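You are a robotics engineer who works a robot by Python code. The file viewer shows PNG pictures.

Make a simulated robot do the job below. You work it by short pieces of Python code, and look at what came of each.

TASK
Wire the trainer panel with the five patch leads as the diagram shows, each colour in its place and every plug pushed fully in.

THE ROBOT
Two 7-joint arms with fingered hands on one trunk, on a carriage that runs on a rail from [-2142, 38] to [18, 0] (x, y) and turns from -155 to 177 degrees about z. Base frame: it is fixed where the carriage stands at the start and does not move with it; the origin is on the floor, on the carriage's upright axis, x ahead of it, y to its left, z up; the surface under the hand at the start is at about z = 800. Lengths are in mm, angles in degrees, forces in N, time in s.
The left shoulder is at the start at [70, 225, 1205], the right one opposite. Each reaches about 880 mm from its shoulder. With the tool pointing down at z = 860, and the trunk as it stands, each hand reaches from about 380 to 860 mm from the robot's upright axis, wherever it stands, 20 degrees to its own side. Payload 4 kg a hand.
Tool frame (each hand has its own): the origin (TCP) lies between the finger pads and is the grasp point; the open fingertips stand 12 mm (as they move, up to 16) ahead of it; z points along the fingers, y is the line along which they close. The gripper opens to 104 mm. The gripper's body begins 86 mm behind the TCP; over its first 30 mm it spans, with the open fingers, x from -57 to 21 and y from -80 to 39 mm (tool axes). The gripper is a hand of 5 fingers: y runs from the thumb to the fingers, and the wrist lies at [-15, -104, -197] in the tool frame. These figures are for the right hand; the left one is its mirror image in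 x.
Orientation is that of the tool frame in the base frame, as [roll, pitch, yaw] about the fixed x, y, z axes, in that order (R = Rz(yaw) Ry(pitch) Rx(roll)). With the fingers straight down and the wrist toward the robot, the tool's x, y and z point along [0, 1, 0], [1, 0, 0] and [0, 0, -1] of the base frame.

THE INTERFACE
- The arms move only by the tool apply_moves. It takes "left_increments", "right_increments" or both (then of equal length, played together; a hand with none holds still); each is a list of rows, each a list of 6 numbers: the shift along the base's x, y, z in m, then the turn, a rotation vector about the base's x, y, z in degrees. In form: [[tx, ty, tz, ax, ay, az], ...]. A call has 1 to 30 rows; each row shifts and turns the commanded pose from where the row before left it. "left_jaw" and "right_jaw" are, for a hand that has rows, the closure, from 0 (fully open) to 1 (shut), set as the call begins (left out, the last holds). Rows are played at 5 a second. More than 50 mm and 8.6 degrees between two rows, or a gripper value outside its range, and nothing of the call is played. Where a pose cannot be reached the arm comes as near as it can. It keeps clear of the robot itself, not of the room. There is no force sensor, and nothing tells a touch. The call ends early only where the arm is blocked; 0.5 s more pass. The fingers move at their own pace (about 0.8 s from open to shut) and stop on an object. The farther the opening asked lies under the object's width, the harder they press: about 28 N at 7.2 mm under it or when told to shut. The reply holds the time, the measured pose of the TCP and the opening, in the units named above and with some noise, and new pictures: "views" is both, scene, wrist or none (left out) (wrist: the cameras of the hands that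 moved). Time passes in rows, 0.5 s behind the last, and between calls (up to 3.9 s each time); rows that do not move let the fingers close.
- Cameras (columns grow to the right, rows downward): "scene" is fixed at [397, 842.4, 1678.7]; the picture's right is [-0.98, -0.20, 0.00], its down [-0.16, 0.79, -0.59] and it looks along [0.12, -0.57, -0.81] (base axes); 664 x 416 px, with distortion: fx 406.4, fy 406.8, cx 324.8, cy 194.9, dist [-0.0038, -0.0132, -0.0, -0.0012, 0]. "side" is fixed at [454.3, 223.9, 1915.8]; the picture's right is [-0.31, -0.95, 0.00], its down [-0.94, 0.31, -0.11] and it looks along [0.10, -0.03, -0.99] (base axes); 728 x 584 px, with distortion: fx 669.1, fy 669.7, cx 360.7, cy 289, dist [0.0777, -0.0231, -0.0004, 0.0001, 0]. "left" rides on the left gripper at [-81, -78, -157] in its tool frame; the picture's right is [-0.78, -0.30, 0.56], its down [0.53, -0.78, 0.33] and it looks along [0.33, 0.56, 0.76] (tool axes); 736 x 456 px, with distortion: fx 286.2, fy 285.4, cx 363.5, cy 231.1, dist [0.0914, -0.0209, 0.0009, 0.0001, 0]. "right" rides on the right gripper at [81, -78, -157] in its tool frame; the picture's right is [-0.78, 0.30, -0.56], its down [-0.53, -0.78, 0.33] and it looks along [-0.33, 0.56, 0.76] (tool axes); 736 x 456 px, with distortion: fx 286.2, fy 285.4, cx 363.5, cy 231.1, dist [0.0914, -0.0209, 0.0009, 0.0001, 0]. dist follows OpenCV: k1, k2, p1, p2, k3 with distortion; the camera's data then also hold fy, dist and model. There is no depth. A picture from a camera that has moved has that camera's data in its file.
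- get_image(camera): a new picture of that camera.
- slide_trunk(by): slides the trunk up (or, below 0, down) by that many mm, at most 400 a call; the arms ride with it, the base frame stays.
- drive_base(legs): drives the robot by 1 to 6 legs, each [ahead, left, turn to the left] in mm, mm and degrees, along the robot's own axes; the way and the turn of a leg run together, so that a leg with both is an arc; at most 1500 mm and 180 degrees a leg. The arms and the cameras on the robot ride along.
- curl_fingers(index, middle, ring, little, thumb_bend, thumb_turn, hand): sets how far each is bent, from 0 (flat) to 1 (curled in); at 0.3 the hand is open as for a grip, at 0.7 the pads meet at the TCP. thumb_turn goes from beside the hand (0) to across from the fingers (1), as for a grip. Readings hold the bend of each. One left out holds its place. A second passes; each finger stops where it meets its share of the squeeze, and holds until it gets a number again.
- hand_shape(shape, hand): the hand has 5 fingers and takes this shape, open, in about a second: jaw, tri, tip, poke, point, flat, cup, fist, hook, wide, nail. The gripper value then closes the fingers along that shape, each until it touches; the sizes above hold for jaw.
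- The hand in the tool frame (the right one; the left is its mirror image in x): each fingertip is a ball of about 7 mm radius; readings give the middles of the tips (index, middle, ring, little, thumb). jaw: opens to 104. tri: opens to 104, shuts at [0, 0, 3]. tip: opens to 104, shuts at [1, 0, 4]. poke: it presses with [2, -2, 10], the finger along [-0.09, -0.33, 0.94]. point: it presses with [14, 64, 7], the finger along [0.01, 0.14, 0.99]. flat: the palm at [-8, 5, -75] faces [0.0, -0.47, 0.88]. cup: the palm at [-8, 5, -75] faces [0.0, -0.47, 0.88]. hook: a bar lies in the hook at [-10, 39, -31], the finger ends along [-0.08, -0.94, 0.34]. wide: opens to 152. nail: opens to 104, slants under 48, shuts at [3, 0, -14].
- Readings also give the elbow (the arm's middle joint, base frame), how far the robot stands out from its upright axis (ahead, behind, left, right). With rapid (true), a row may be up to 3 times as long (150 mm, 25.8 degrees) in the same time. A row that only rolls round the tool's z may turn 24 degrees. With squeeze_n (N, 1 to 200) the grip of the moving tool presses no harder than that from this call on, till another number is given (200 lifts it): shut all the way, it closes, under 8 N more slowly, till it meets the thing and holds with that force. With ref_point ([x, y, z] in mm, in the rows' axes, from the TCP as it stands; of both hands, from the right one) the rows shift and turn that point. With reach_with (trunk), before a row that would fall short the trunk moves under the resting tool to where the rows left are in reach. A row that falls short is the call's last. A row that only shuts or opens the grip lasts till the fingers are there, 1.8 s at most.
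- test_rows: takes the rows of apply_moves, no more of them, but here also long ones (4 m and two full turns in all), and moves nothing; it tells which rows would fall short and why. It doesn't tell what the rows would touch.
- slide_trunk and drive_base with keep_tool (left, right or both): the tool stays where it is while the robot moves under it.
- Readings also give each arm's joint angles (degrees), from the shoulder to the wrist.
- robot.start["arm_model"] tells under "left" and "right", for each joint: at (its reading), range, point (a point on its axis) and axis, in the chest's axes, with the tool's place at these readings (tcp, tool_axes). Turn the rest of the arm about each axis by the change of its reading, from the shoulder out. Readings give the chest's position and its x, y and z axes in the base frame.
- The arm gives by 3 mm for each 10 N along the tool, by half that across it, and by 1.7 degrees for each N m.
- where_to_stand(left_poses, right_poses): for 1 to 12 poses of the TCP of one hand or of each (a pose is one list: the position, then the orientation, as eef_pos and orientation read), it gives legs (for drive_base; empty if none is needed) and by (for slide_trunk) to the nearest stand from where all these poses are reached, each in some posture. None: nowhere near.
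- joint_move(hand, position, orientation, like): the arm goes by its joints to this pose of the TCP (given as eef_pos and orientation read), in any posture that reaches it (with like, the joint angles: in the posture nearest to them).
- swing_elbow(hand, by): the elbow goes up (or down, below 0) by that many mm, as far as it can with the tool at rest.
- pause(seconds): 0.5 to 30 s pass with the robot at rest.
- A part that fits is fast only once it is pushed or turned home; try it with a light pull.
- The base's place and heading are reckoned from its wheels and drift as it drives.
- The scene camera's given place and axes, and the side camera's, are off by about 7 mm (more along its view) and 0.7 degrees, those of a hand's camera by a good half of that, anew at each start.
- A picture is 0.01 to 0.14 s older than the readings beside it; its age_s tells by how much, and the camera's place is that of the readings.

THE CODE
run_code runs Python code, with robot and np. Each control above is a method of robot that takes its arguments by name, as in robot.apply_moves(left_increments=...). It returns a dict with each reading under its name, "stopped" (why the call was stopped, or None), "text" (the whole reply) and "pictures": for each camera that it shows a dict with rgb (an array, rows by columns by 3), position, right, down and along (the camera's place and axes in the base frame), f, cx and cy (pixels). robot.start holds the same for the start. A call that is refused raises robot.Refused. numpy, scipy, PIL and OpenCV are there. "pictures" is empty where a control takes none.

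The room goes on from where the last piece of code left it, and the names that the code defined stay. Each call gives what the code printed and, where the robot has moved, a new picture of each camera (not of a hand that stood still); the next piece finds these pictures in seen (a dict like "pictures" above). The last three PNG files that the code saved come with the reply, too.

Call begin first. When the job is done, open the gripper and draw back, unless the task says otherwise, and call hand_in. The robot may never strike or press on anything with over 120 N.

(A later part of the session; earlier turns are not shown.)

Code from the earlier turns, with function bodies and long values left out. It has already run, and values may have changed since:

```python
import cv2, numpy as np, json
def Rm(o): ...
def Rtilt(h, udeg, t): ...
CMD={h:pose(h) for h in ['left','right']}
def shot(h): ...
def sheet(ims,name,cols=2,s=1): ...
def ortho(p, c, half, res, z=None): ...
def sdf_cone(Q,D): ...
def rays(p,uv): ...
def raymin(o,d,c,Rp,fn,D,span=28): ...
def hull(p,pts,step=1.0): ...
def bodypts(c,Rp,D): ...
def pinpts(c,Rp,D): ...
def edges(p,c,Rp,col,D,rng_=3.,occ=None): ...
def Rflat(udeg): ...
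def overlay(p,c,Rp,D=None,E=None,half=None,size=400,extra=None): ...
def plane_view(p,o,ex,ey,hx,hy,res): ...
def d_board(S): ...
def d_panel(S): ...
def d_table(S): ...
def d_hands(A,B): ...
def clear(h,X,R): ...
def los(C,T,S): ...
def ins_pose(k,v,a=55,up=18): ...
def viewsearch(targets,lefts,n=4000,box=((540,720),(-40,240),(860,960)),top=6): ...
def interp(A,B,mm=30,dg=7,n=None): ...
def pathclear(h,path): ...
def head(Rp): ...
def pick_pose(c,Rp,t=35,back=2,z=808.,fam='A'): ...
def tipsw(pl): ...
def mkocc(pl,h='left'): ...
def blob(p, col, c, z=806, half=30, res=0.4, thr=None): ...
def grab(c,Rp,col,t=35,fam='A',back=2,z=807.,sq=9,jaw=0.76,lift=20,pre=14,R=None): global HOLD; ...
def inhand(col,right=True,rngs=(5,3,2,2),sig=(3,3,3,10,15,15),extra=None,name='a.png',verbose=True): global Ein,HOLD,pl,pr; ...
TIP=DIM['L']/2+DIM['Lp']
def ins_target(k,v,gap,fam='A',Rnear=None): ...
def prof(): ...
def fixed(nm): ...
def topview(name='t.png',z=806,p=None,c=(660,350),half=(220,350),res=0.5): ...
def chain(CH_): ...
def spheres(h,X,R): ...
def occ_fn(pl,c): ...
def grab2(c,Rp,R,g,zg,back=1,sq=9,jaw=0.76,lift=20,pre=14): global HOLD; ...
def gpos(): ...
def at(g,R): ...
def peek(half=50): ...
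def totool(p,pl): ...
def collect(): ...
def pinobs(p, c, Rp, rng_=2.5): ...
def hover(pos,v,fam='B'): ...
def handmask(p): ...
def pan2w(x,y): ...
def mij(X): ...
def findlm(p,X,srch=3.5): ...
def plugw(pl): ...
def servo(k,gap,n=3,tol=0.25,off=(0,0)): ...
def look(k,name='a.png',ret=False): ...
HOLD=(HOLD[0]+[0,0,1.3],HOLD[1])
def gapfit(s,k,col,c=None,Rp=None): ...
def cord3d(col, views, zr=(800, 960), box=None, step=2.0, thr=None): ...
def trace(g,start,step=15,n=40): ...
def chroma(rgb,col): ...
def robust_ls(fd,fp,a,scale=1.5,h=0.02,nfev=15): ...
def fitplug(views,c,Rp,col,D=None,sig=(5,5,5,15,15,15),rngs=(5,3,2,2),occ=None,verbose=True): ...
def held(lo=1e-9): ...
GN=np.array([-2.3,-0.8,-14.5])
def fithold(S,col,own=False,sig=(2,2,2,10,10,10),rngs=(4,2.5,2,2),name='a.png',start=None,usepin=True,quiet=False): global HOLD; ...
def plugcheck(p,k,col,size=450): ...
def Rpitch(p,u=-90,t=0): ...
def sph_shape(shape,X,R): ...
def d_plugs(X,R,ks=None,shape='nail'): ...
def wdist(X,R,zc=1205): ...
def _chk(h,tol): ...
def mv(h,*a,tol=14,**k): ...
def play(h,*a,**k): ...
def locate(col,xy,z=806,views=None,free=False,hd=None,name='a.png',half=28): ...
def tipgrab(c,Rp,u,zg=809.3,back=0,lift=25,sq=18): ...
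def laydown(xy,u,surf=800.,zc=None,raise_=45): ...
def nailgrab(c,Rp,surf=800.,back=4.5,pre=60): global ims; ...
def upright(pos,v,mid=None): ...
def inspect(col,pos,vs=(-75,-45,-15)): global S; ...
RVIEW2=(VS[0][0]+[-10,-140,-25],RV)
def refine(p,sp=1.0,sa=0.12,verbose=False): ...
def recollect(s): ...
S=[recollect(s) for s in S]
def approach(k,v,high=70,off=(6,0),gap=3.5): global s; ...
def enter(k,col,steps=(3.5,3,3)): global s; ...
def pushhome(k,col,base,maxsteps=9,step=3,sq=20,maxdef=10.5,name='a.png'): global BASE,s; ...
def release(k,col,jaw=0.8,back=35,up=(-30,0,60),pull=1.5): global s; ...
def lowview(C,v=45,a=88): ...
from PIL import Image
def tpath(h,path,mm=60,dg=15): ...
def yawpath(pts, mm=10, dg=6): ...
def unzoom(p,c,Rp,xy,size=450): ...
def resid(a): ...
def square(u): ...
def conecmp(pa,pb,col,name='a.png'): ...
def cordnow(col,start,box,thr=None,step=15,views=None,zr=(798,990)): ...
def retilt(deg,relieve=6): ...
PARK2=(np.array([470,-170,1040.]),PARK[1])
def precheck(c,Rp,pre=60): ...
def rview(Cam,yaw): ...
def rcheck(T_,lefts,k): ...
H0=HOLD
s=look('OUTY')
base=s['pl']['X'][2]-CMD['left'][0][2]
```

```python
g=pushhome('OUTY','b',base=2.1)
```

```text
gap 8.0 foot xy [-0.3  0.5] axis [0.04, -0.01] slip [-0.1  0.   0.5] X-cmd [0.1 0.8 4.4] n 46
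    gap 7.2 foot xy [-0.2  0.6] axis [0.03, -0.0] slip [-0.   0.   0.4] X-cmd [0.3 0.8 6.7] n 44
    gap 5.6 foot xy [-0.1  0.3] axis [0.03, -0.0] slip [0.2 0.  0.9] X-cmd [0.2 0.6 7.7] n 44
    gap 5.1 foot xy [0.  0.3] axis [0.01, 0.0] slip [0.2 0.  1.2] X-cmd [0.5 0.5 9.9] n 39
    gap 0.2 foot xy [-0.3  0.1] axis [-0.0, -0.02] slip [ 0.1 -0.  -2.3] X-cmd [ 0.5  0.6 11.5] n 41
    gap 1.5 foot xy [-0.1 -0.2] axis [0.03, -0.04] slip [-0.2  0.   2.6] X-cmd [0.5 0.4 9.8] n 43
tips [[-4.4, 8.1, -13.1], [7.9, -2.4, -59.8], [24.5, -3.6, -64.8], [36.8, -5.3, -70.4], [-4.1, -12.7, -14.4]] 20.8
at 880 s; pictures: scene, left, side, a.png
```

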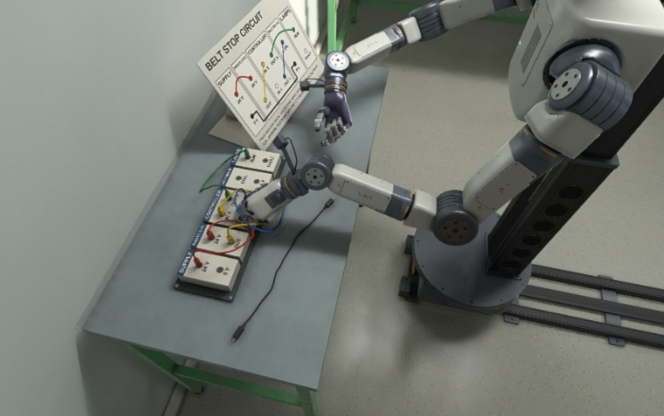

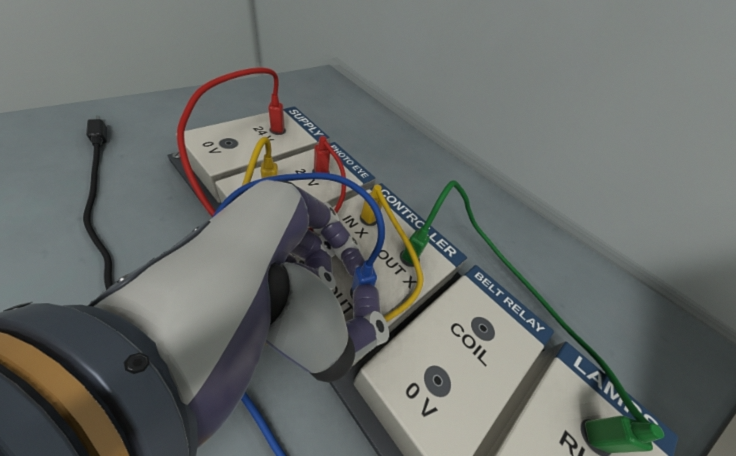

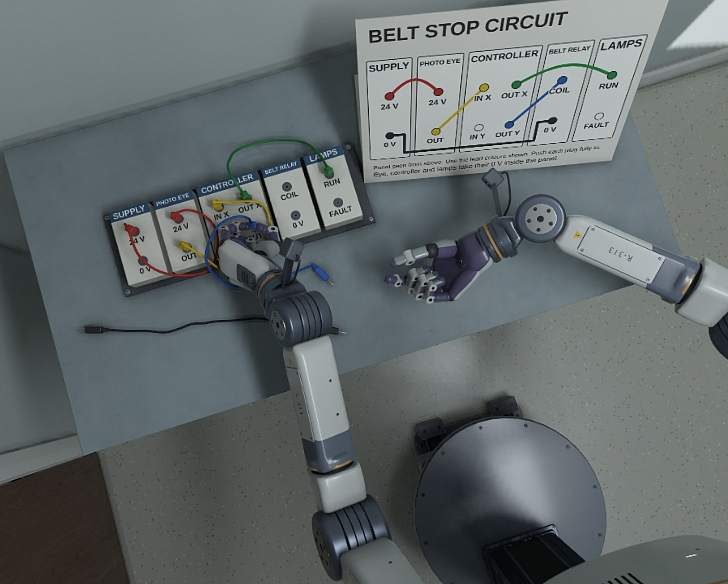

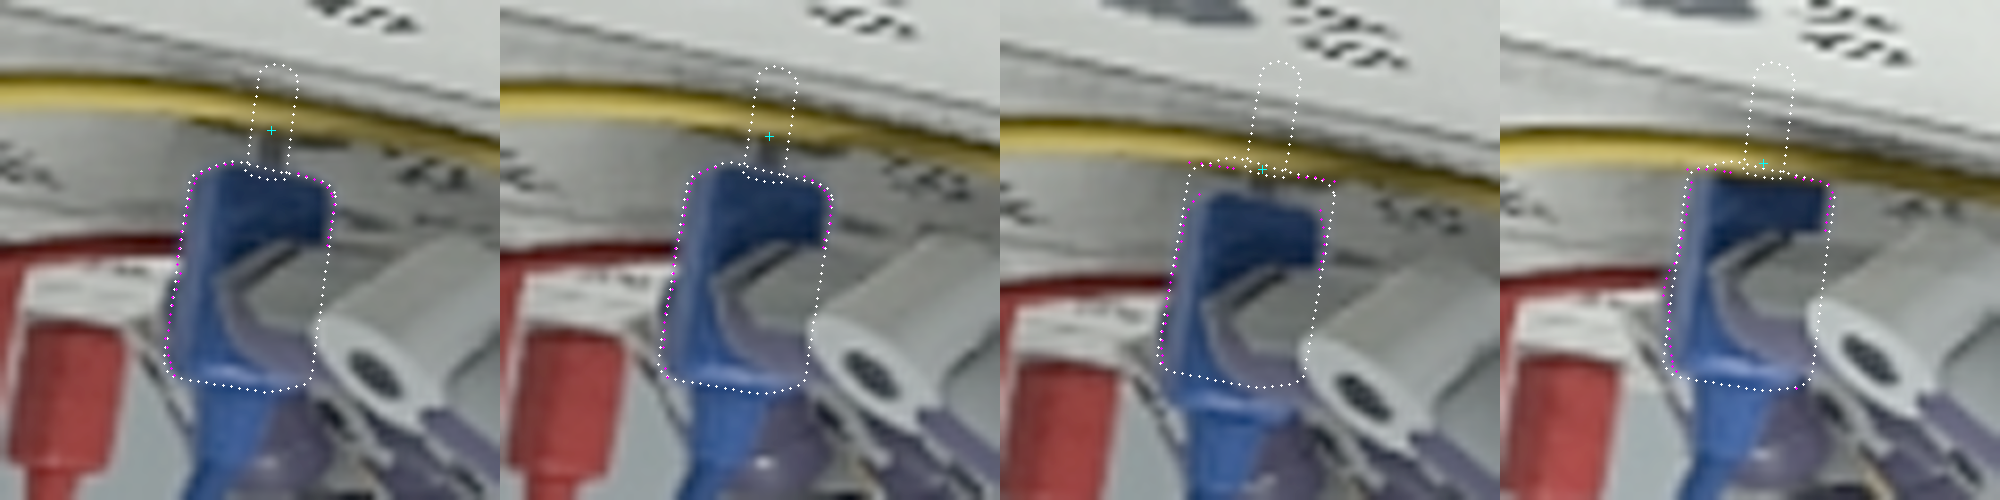

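```python
z0=s['pl']['X'][2]
mv('left',d=[0,0,-2],mm=1.5,hold=3,quiet=True,tol=18); s=collect(); print('hand went down by',round(z0-s['pl']['X'][2],2)); g,im=gapfit(s,'OUTY','b')
im=release('OUTY','b',jaw=0.8,back=40,up=(-25,-15,80))
path=interp(CMD['right'],PARK2); print(pathclear('right',path)); play('right',path,hold=0,quiet=True)
path=interp(CMD['left'],(np.array([570,320,955.]),Rtilt('left',-90,0)),mm=20); print(pathclear('left',path)); play('left',path,hold=3)
p1=refine(shot('left'),verbose=True)
im,X=ortho(p1,[610,280,804],(110,130),0.3); Image.fromarray(np.clip(255*(im/255.)**0.7,0,255).astype(np.uint8)).save('b.png')
c,Rp=locate('b',(612,243),views=[p1],half=40)
```

```text
hand went down by 0.1
    gap 1.5 foot xy [-0.1 -0.1] axis [0.02, -0.02] slip [-0.1  0.   2.8] X-cmd [ 0.6  0.4 11.7] n 44
    gap 1.3 foot xy [0.1 0.3] axis [0.01, -0.02] slip [0.2 0.  1.5] X-cmd [0.7 0.7 1.6] n 42
{'table': 74, 'panel': 133, 'board': 65, 'other': 166}
{'table': 152, 'panel': 116, 'board': 235, 'other': 382}
left at [571.2 320.8 955.3] err [1.2 0.8 0.3] ang 0.37 w 21.3 q [ 31  47 -20 109  41 -84  28] zc 1211.7
refine left 4 socks 23 all; X [571.  322.  956.4] X-cmd [1.  2.  1.4] d [-0.72, 1.55, -0.16, 0.12, 0.08, 0.02] rms px 0.06
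b c [611.8 249.5 806. ] head -137.3 pitch -0.0 roll 11.3 n [61] bias -0.20
at 896 s; pictures: scene, right, left, side, b.png, a.png
```

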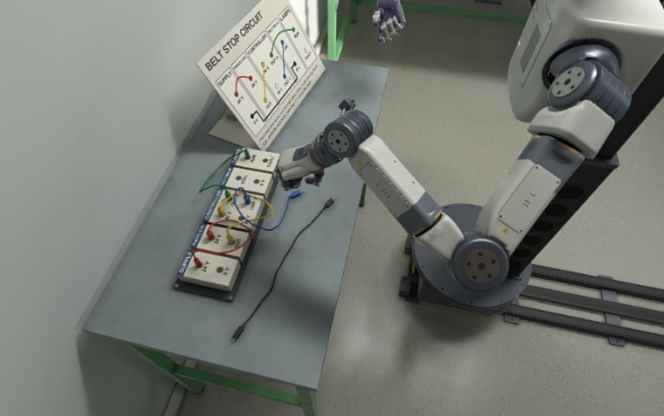

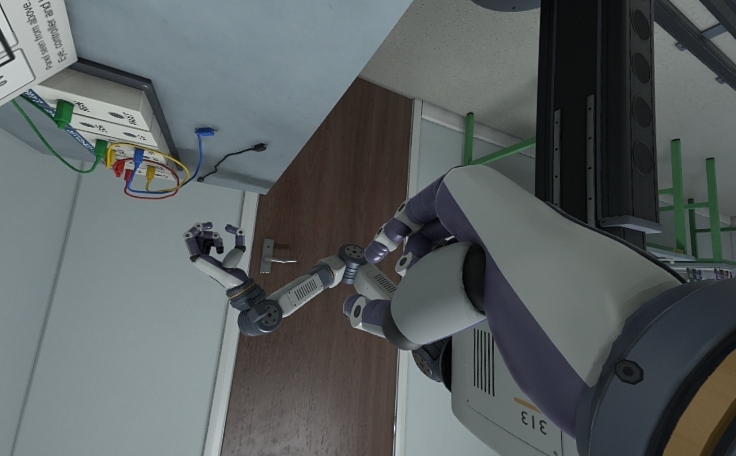

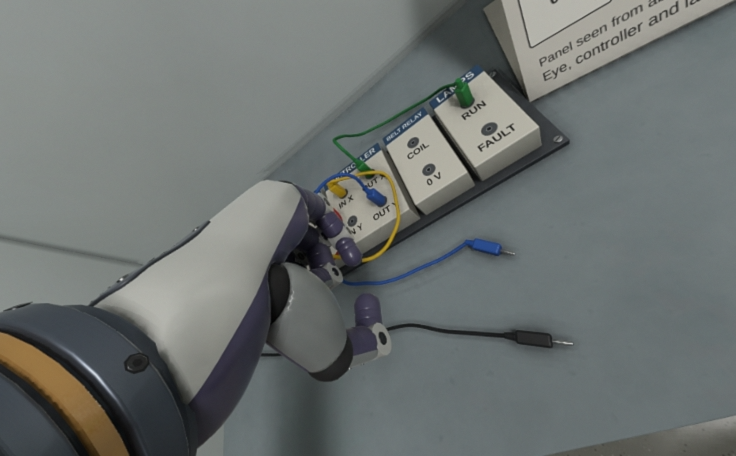

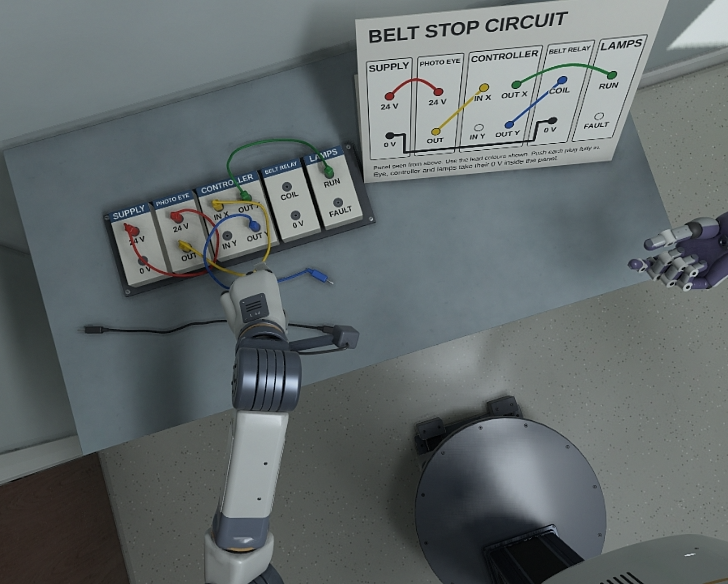

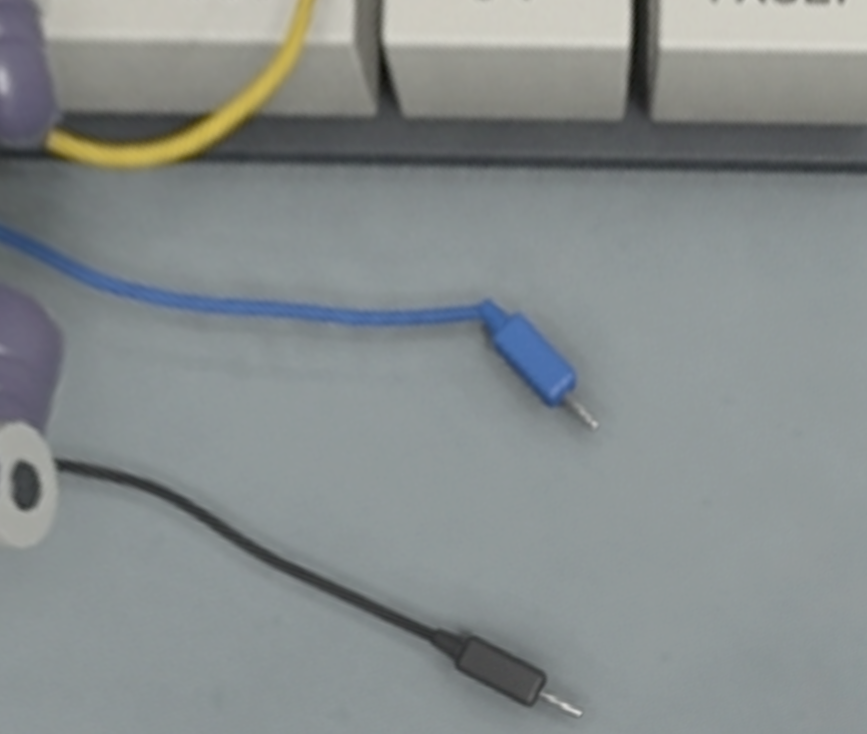

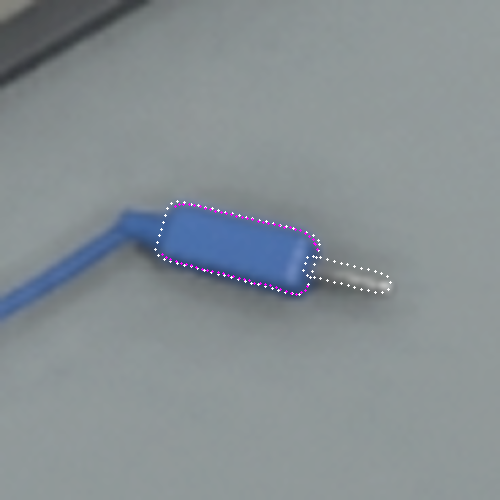

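```python
for uf in (-225,-215,-205):
    pts=[(CMD['left'][0],-90,0),([612,250,876],-137,0),([612,250,813],-137,0),([612,250,835],-137,0),([500,300,835],-170,0),([465,400,835],-195,0),([492,480,830],uf,0),([492,480,813],uf,0)]
    print(uf,tpath('left',yawpath(pts,mm=70,dg=14),mm=80,dg=15)[1][:200])
tipgrab(c,Rp,head(Rp),zg=809.3,back=0,lift=20)
ims=[]; peek(80); sheet(ims,'a.png',1,4)
```

```text
-225 every row is in reach
left fingertips at the last pose, as now bent (base frame): [[477.0, 471.0, 828.0], [501.0, 478.0, 861.0], [515.0, 468.0, 870.0], [523.0, 461.0, 876.0], [504.0, 496.0, 828.0]]
-215 every row is in reach
left fingertips at the last pose, as now bent (base frame): [[479.0, 468.0, 828.0], [501.0, 480.0, 861.0], [517.0, 473.0, 870.0], [526.0, 467.0, 876.0], [501.0, 498.0, 828.0]]
-205 every row is in reach
left fingertips at the last pose, as now bent (base frame): [[482.0, 466.0, 828.0], [501.0, 481.0, 861.0], [518.0, 477.0, 870.0], [528.0, 473.0, 876.0], [498.0, 499.0, 828.0]]
{'table': 65, 'panel': 51, 'board': 160, 'other': 377} {'table': 2, 'panel': 8, 'board': 137, 'other': 389}
pose error [0.9 1.7 1. ] socks 3
down   19.2 [-0.1, 17.4, 3.8] [0.0, -18.1, 3.2]
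  z short by 1.1
closed 7.7 [-0.9, 8.8, 4.4] [-0.8, -11.5, 2.0]
lifted 7.7 [-0.9, 8.8, 4.4] [-0.8, -11.5, 2.0]
held 20.4
7.7 [[-0.9, 8.8, 4.4], [-0.8, -11.5, 2.0]]
at 906 s; pictures: scene, left, side, a.png
```

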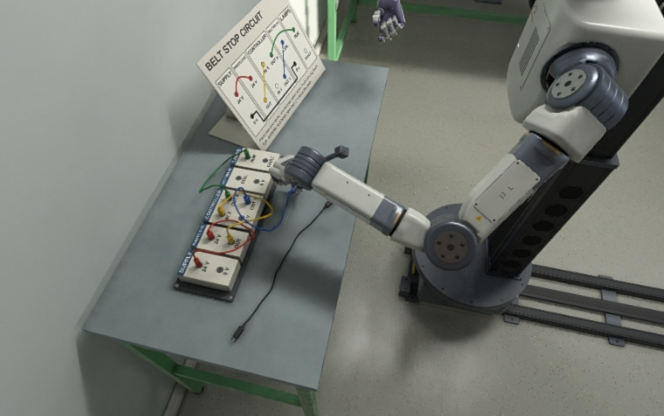

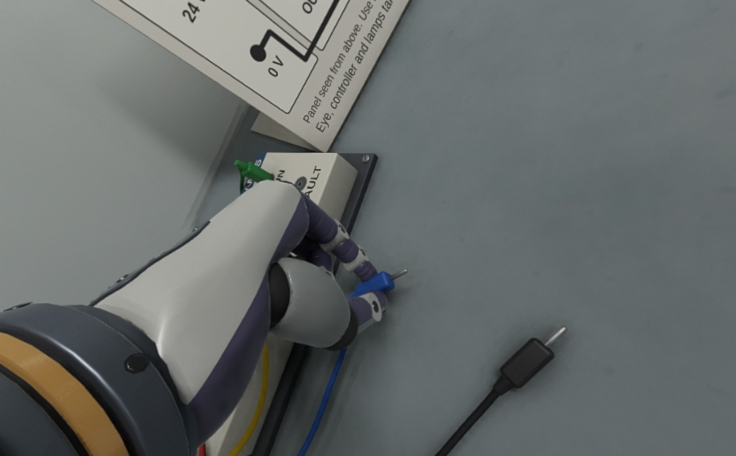

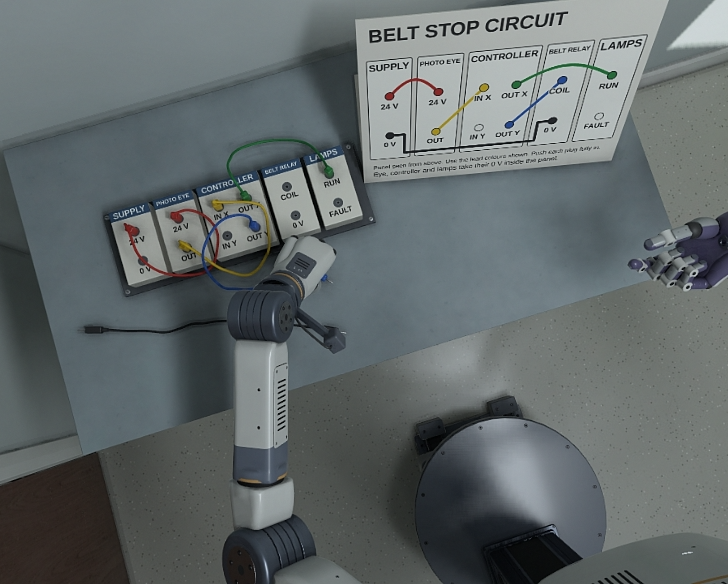

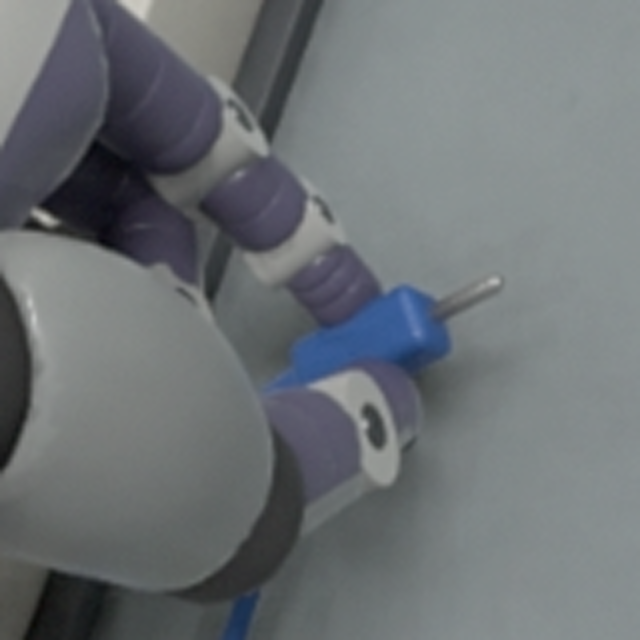

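```python
X0=CMD['left'][0].copy()
path=yawpath([(X0,-137.3,0),([500,290,836],-165,0),([462,380,836],-190,0)],mm=8,dg=5); print(pathclear('left',path))
play('left',path,hold=1); print(held())
path=yawpath([([462,380,836],-190,0),([470,450,836],-208,0),([492,490,830],-222,0)],mm=8,dg=5)
play('left',path,hold=2); print(held())
```

```text
{'table': 21, 'panel': 27, 'board': 147, 'other': 391}
left at [463.  381.6 837.7] err [1.  1.6 1.7] ang 0.25 w 7.7 q [ 27  56 -25  82  96 -94 -91] zc 1204.2
20.4
left at [492.2 491.4 830.9] err [0.2 1.4 0.9] ang 0.51 w 7.7 q [  54   48  -45   43   85 -113 -141] zc 1204.0
21.2
at 916 s; pictures: scene, left, side
```

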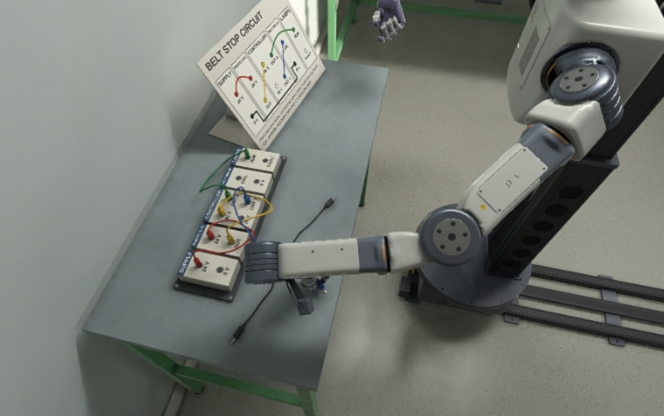

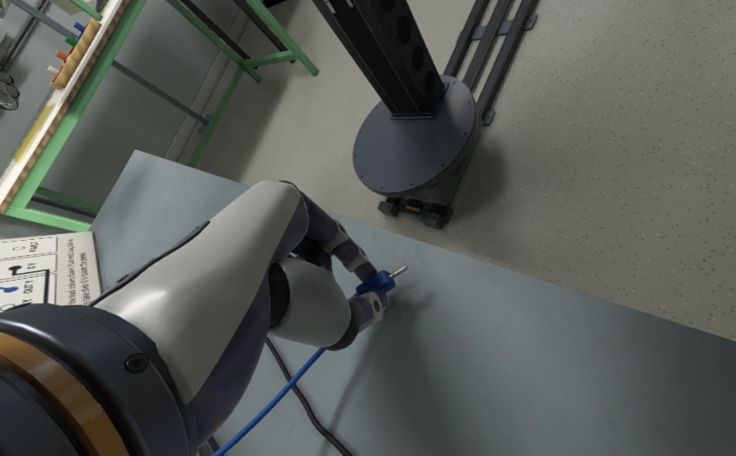

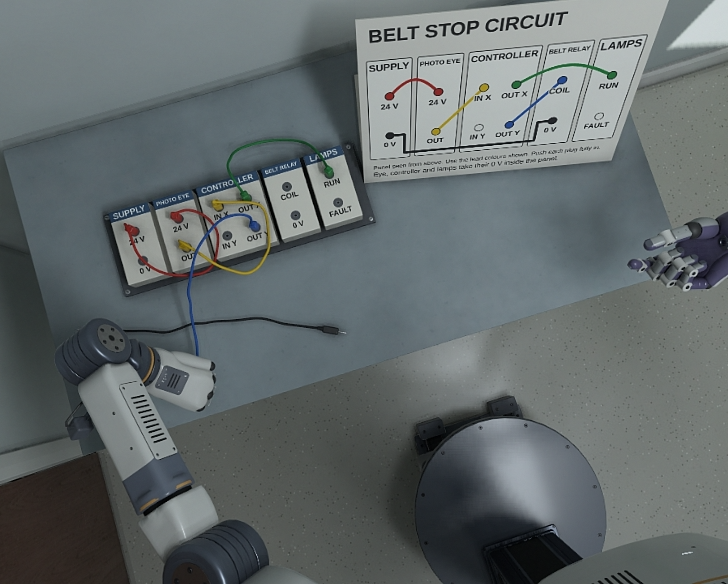

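```python
laydown((497,490),-222,raise_=50)
path=yawpath([(CMD['left'][0],-222,0),([470,510,900],-160,0),([480,570,905],-90,0)],mm=20,dg=7); print(pathclear('left',path)); play('left',path,hold=3,quiet=True)
p1=refine(shot('left'),verbose=True)
im,X=ortho(p1,[540,490,804],(100,120),0.3); Image.fromarray(np.clip(255*(im/255.)**0.7,0,255).astype(np.uint8)).save('b.png')
c,Rp=locate('b',(497,490),views=[p1],half=35)
precheck(c,Rp)
```

```text
held 21.2
{'table': 55, 'panel': 158, 'board': 393, 'other': 602}
refine left 1 socks 7 all; X [480.8 571.  907.9] X-cmd [0.8 1.  2.9] d [-0.17, 0.76, 0.19, -0.07, 0.0, 0.13] rms px 0.07
b c [498.9 491.4 806. ] head 135.1 pitch 0.0 roll -7.1 n [68] bias -0.11
{'table': -8, 'panel': 86, 'board': 239, 'other': 429} every row is in reach
left fingertips at the last pose, as now bent (base frame): [[504.0, 519.0, 800.0], [510.0, 478.0, 840.0], [505.0, 478.0, 858.0], [503.0, 479.0, 870.0], [475.0, 489.0, 800.0]]
at 926 s; pictures: scene, left, side, b.png, a.png
```

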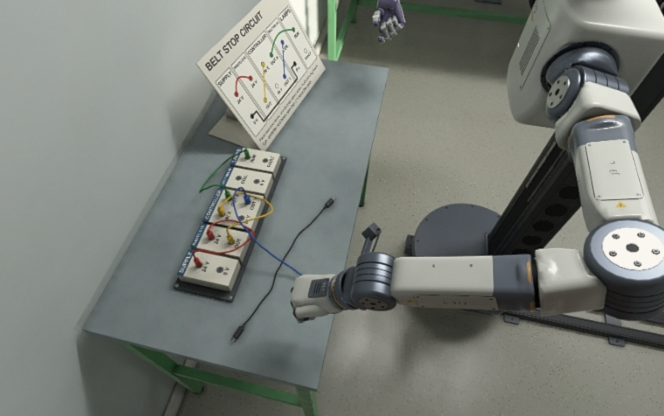

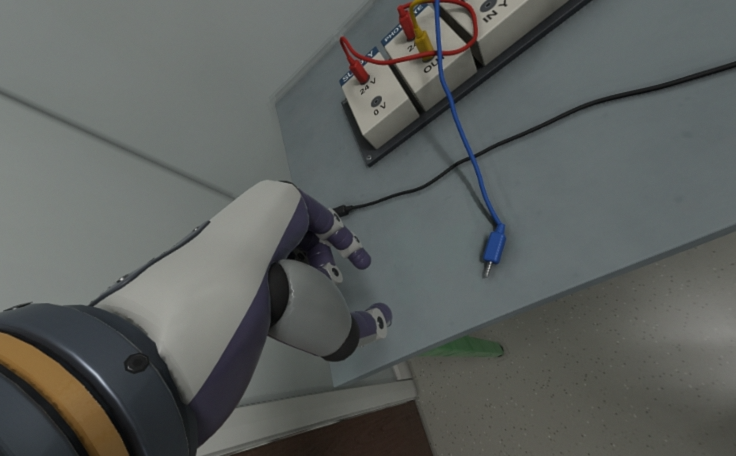

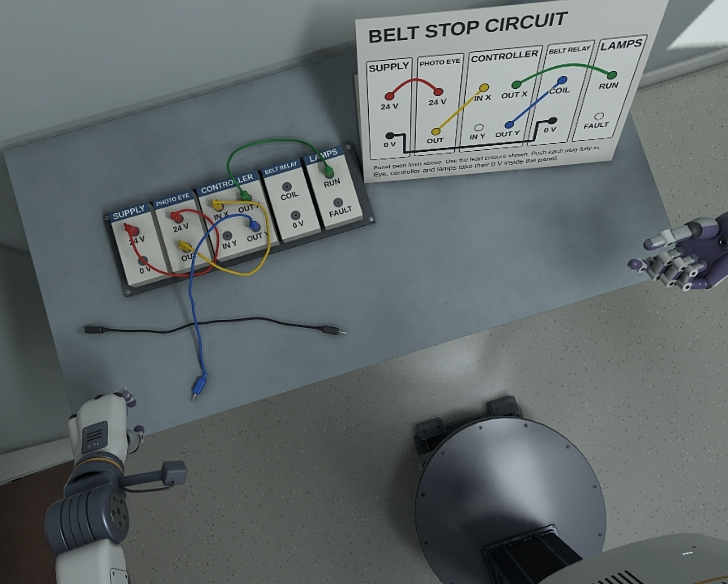

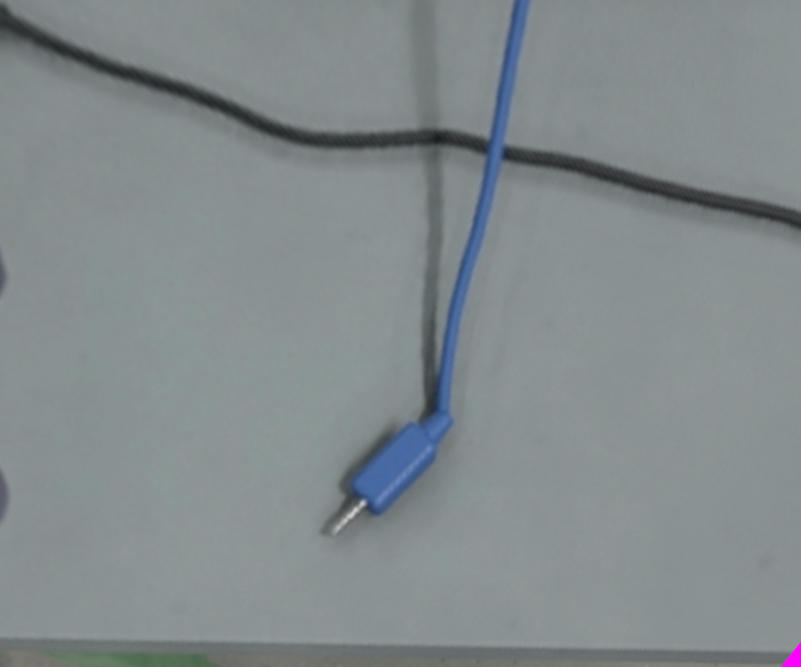

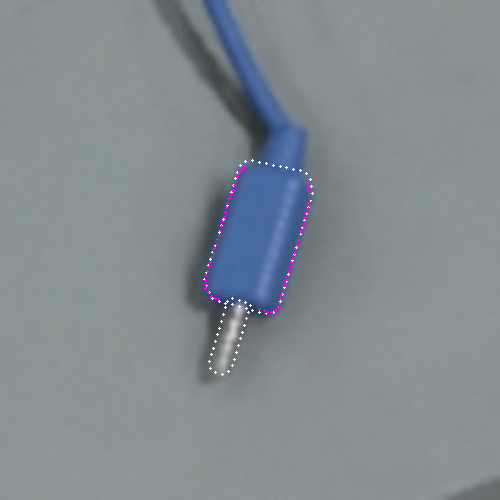

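```python
nailgrab(c,Rp,surf=800.); sheet(ims,'a.png',1,5)
```

```text
{'table': 58, 'panel': 102, 'board': 253, 'other': 429} {'table': 1, 'panel': 86, 'board': 239, 'other': 436}
left at [492.5 503.7 858.5] err [1.9 2.9 0.1] ang 0.44 w 24.8 q [  38   47  -48   87    2 -113   45] zc 1203.9
pose error [1.8 0.1 0.6] socks 0
down   24.8 [-2.1, 19.2, -14.8] [-1.9, -19.9, -14.8]
  z short by 0.7
closed 4.1 [-7.9, 6.5, -13.0] [-3.3, -14.2, -15.4]
lifted 3.7 [-4.1, 8.7, -12.4] [-6.5, -14.2, -14.1]
held 23.1
3.7 [[-4.1, 8.7, -12.4], [-6.5, -14.2, -14.1]]
at 938 s; pictures: scene, left, side, a.png
```

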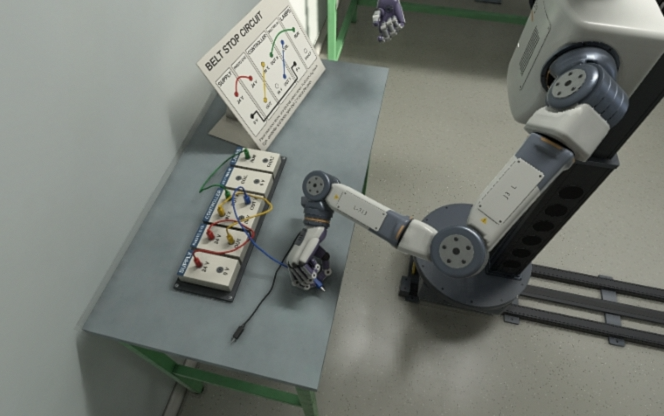

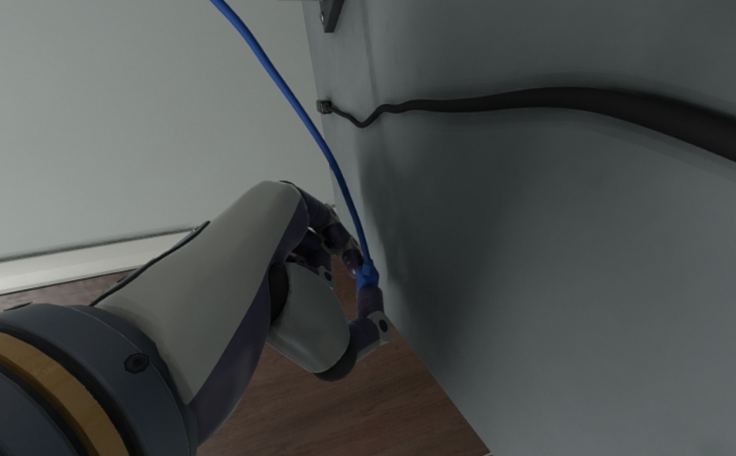

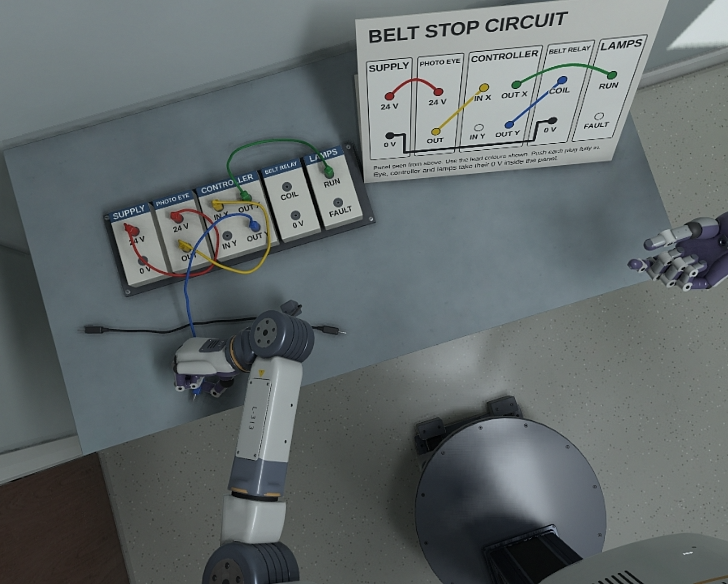

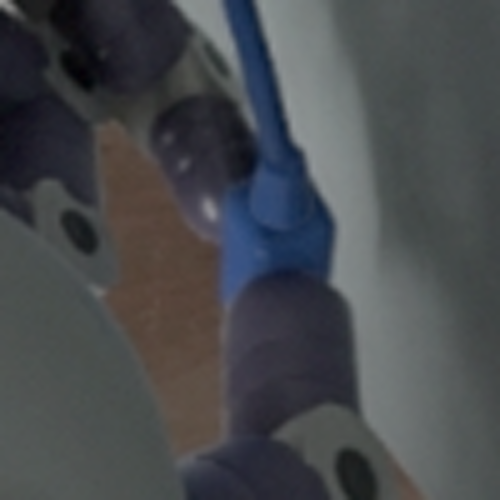

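```python
mv('left',d=[0,0,-16],mm=5,hold=2,quiet=True); ims=[]; peek()
mv('left',jaw=0.77,hold=6,quiet=True); peek()
pl=refine(shot('left')); print(pl['X']+pl['R']@GN,len(pl['obs']))
c2,R2,D,E=fitplug([pl],c,Rp,'b',rngs=(5,3,2),sig=(3,3,.3,3,1,8),occ=occ_fn(pl,c))
sheet([cv2.resize(i,(500,500),interpolation=cv2.INTER_CUBIC) for i in ims]+[overlay(pl,c2,R2,E=E[0],size=500,half=50)],'a.png',3)
```

```text
3.8 [[-4.1, 8.7, -12.4], [-5.0, -14.2, -15.4]]
24.2 [[-1.4, 19.8, -13.6], [-3.1, -20.2, -15.4]]
[502.2 488.3 811.8] 0
b c [496.9 492.9 805.9] head 143.9 pitch -0.5 roll -1.8 n [54] bias -0.36
at 941 s; pictures: scene, left, side, a.png
```

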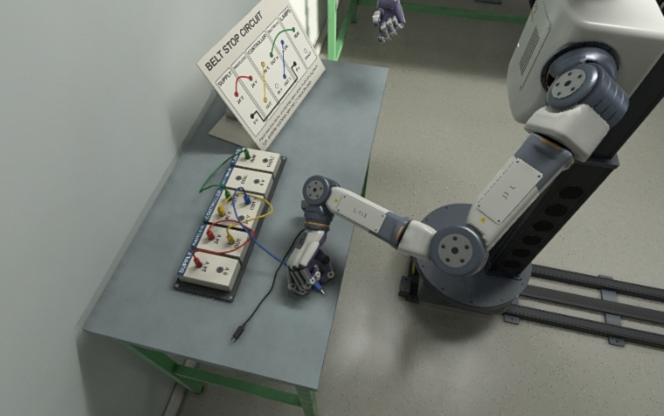

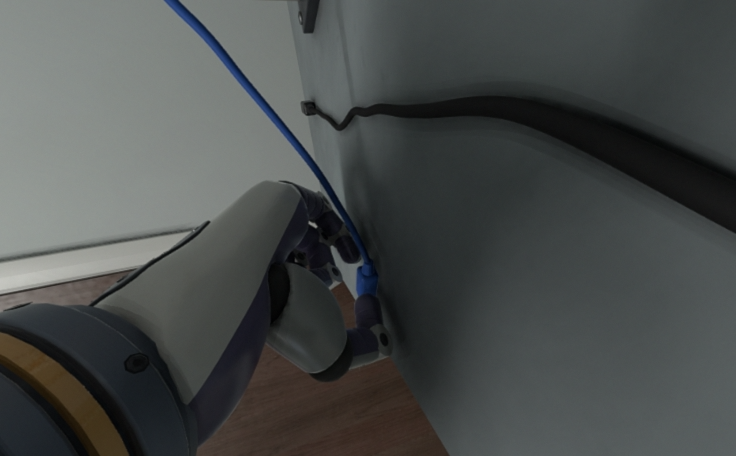

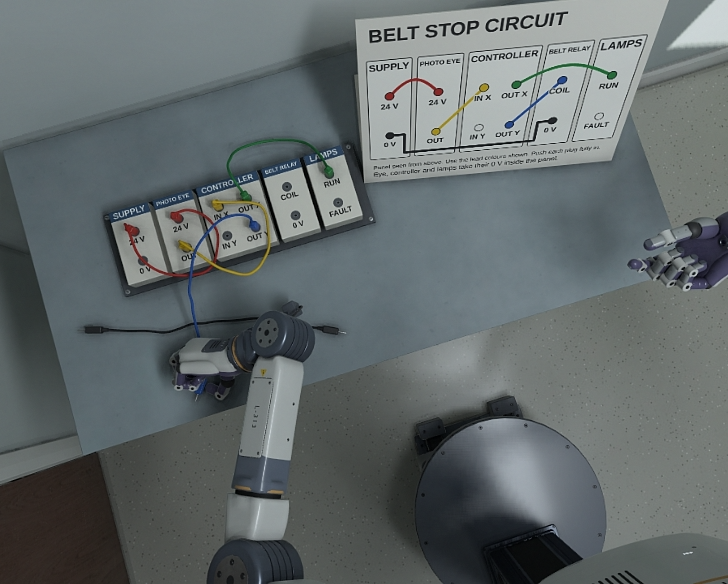

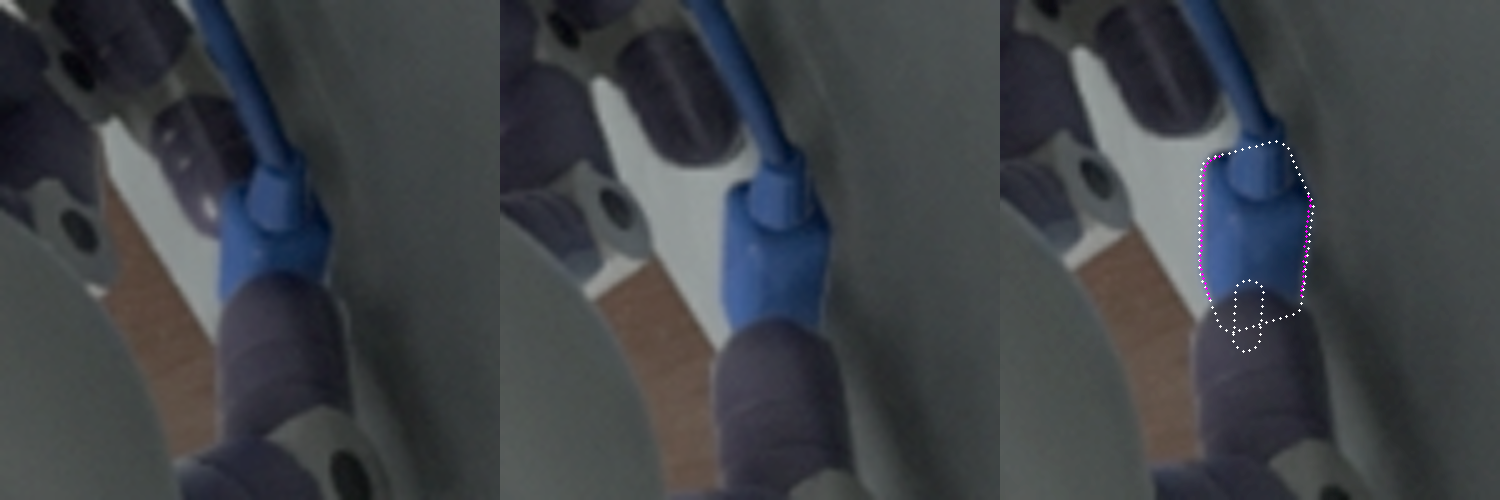

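```python
mv('left',d=[0,0,45],mm=9,quiet=True)
path=interp(CMD['left'],(np.array([485,560,895.]),Rtilt('left',-80,-5)),mm=15); play('left',path,hold=3,quiet=True)
p1=refine(shot('left'),verbose=True)
c,Rp=locate('b',(497,492),views=[p1],half=35,name='b.png')
if precheck(c,Rp):
    nailgrab(c,Rp,surf=799.3,back=3.5); sheet(ims,'a.png',1,5)
```

```text
refine left 1 socks 6 all; X [486.7 561.3 897.2] X-cmd [1.7 1.3 2.2] d [-0.73, 0.3, -0.37, -0.0, -0.02, 0.02] rms px 0.07
b c [498.5 489.9 806. ] head 143.6 pitch -0.1 roll -7.3 n [74] bias -0.08
{'table': 1, 'panel': 63, 'board': 231, 'other': 435} every row is in reach
left fingertips at the last pose, as now bent (base frame): [[510.0, 507.0, 810.0], [512.0, 477.0, 841.0], [506.0, 477.0, 858.0], [504.0, 478.0, 870.0], [488.0, 475.0, 810.0]]
{'table': 58, 'panel': 81, 'board': 245, 'other': 435} {'table': 1, 'panel': 63, 'board': 231, 'other': 442}
left at [488.9 498.5 860.2] err [0.1 0.5 1.8] ang 0.37 w 24.2 q [  56   50  -75   82   24 -114   62] zc 1205.0
pose error [1.  0.7 1.4] socks 0
down   24.2 [-1.4, 19.8, -13.6] [-1.5, -20.4, -16.2]
  z short by 0.9
closed 5.7 [-5.7, 8.1, -13.4] [-3.2, -14.2, -14.4]
lifted 8.2 [-4.8, 7.7, -14.1] [-2.7, -15.0, -14.9]
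held 22.8
8.2 [[-4.8, 7.7, -14.1], [-2.7, -15.0, -14.9]]
at 955 s; pictures: scene, left, side, b.png, a.png
```

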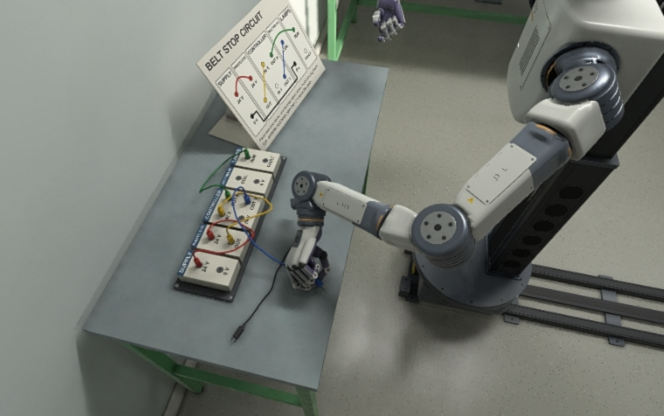

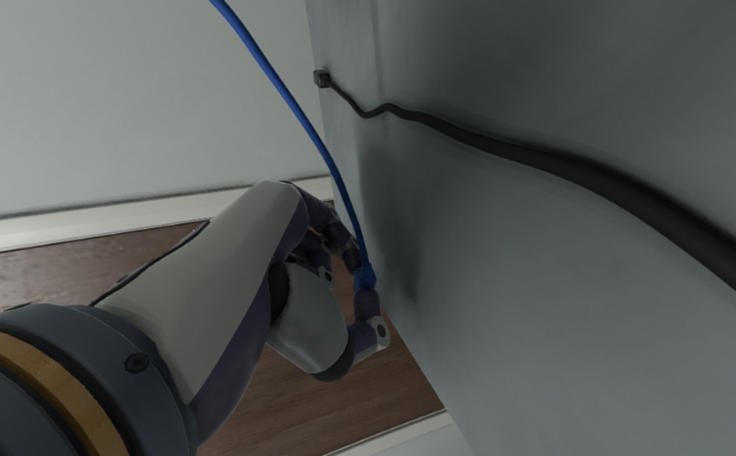

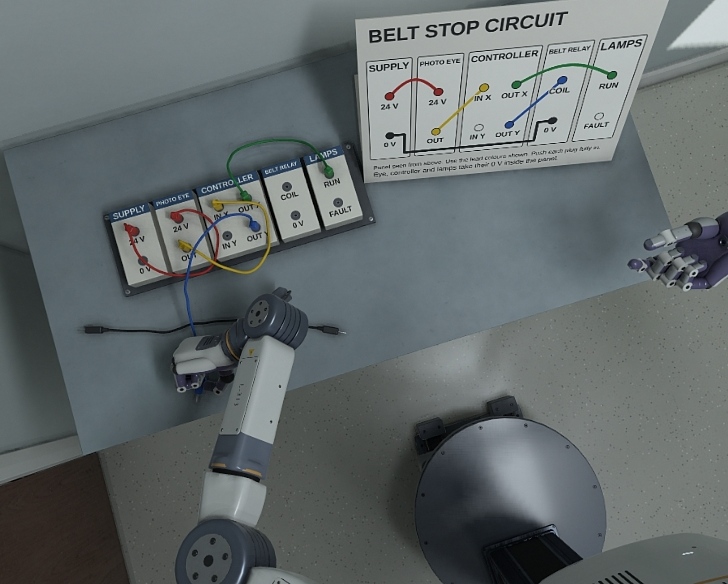

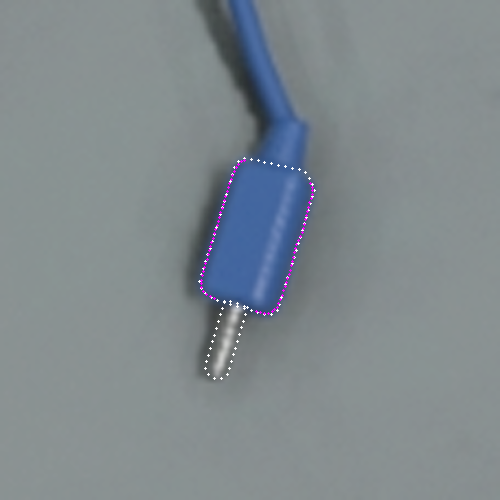

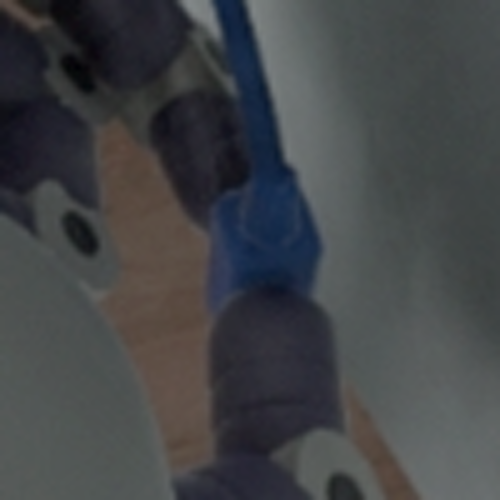

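```python
mv('left',d=[0,0,15],mm=8,quiet=True)
upright([680,255,895],-45,mid=[520,400,915])
RV7=(RVIEW2[0]+[0,-25,-5],RVIEW2[1])
path=interp(CMD['right'],RV7); print(pathclear('right',path)); play('right',path,hold=3)
inspect('b',[680,255,895],vs=(-80,-50,-20))
```

```text
{'table': 45, 'panel': 69, 'board': 165, 'other': 377}
8.2 [[-4.8, 7.7, -14.1], [-3.0, -16.5, -16.0]]
left at [684.9 251.6 914.8] err [ 0.6 -0.2  1.9] ang 0.38 w 5.1 q [ 44  46 -50  96  21 -58 106] zc 1205.0
5.1 [[-4.9, 8.3, -13.1], [-3.3, -14.1, -15.8]]
{'table': 64, 'panel': 124, 'board': 51, 'other': 133}
right at [567.4 103.1 923.9] err [-1.3 -2.8  0.4] ang 0.55 w 25.3 q [ 51  20 -65  70 -56  56 -56] zc 1205.0
hold [-2.  -2.  -7.6] [0.705, -0.02, 0.709] tip [17.  -2.5 11.6] sd [0.17, 0.29, 0.3] n [34, 46, 46] marks [(16, 5), (25, 5), (31, 5)] pin [(0.25, 5.1), (-0.2, 5.8), (-0.0, 6.0)] tips in plug [[-4.5, -9.3, 3.9], [-5.9, 12.3, 3.5]]
at 974 s; pictures: scene, right, left, side, a.png
```

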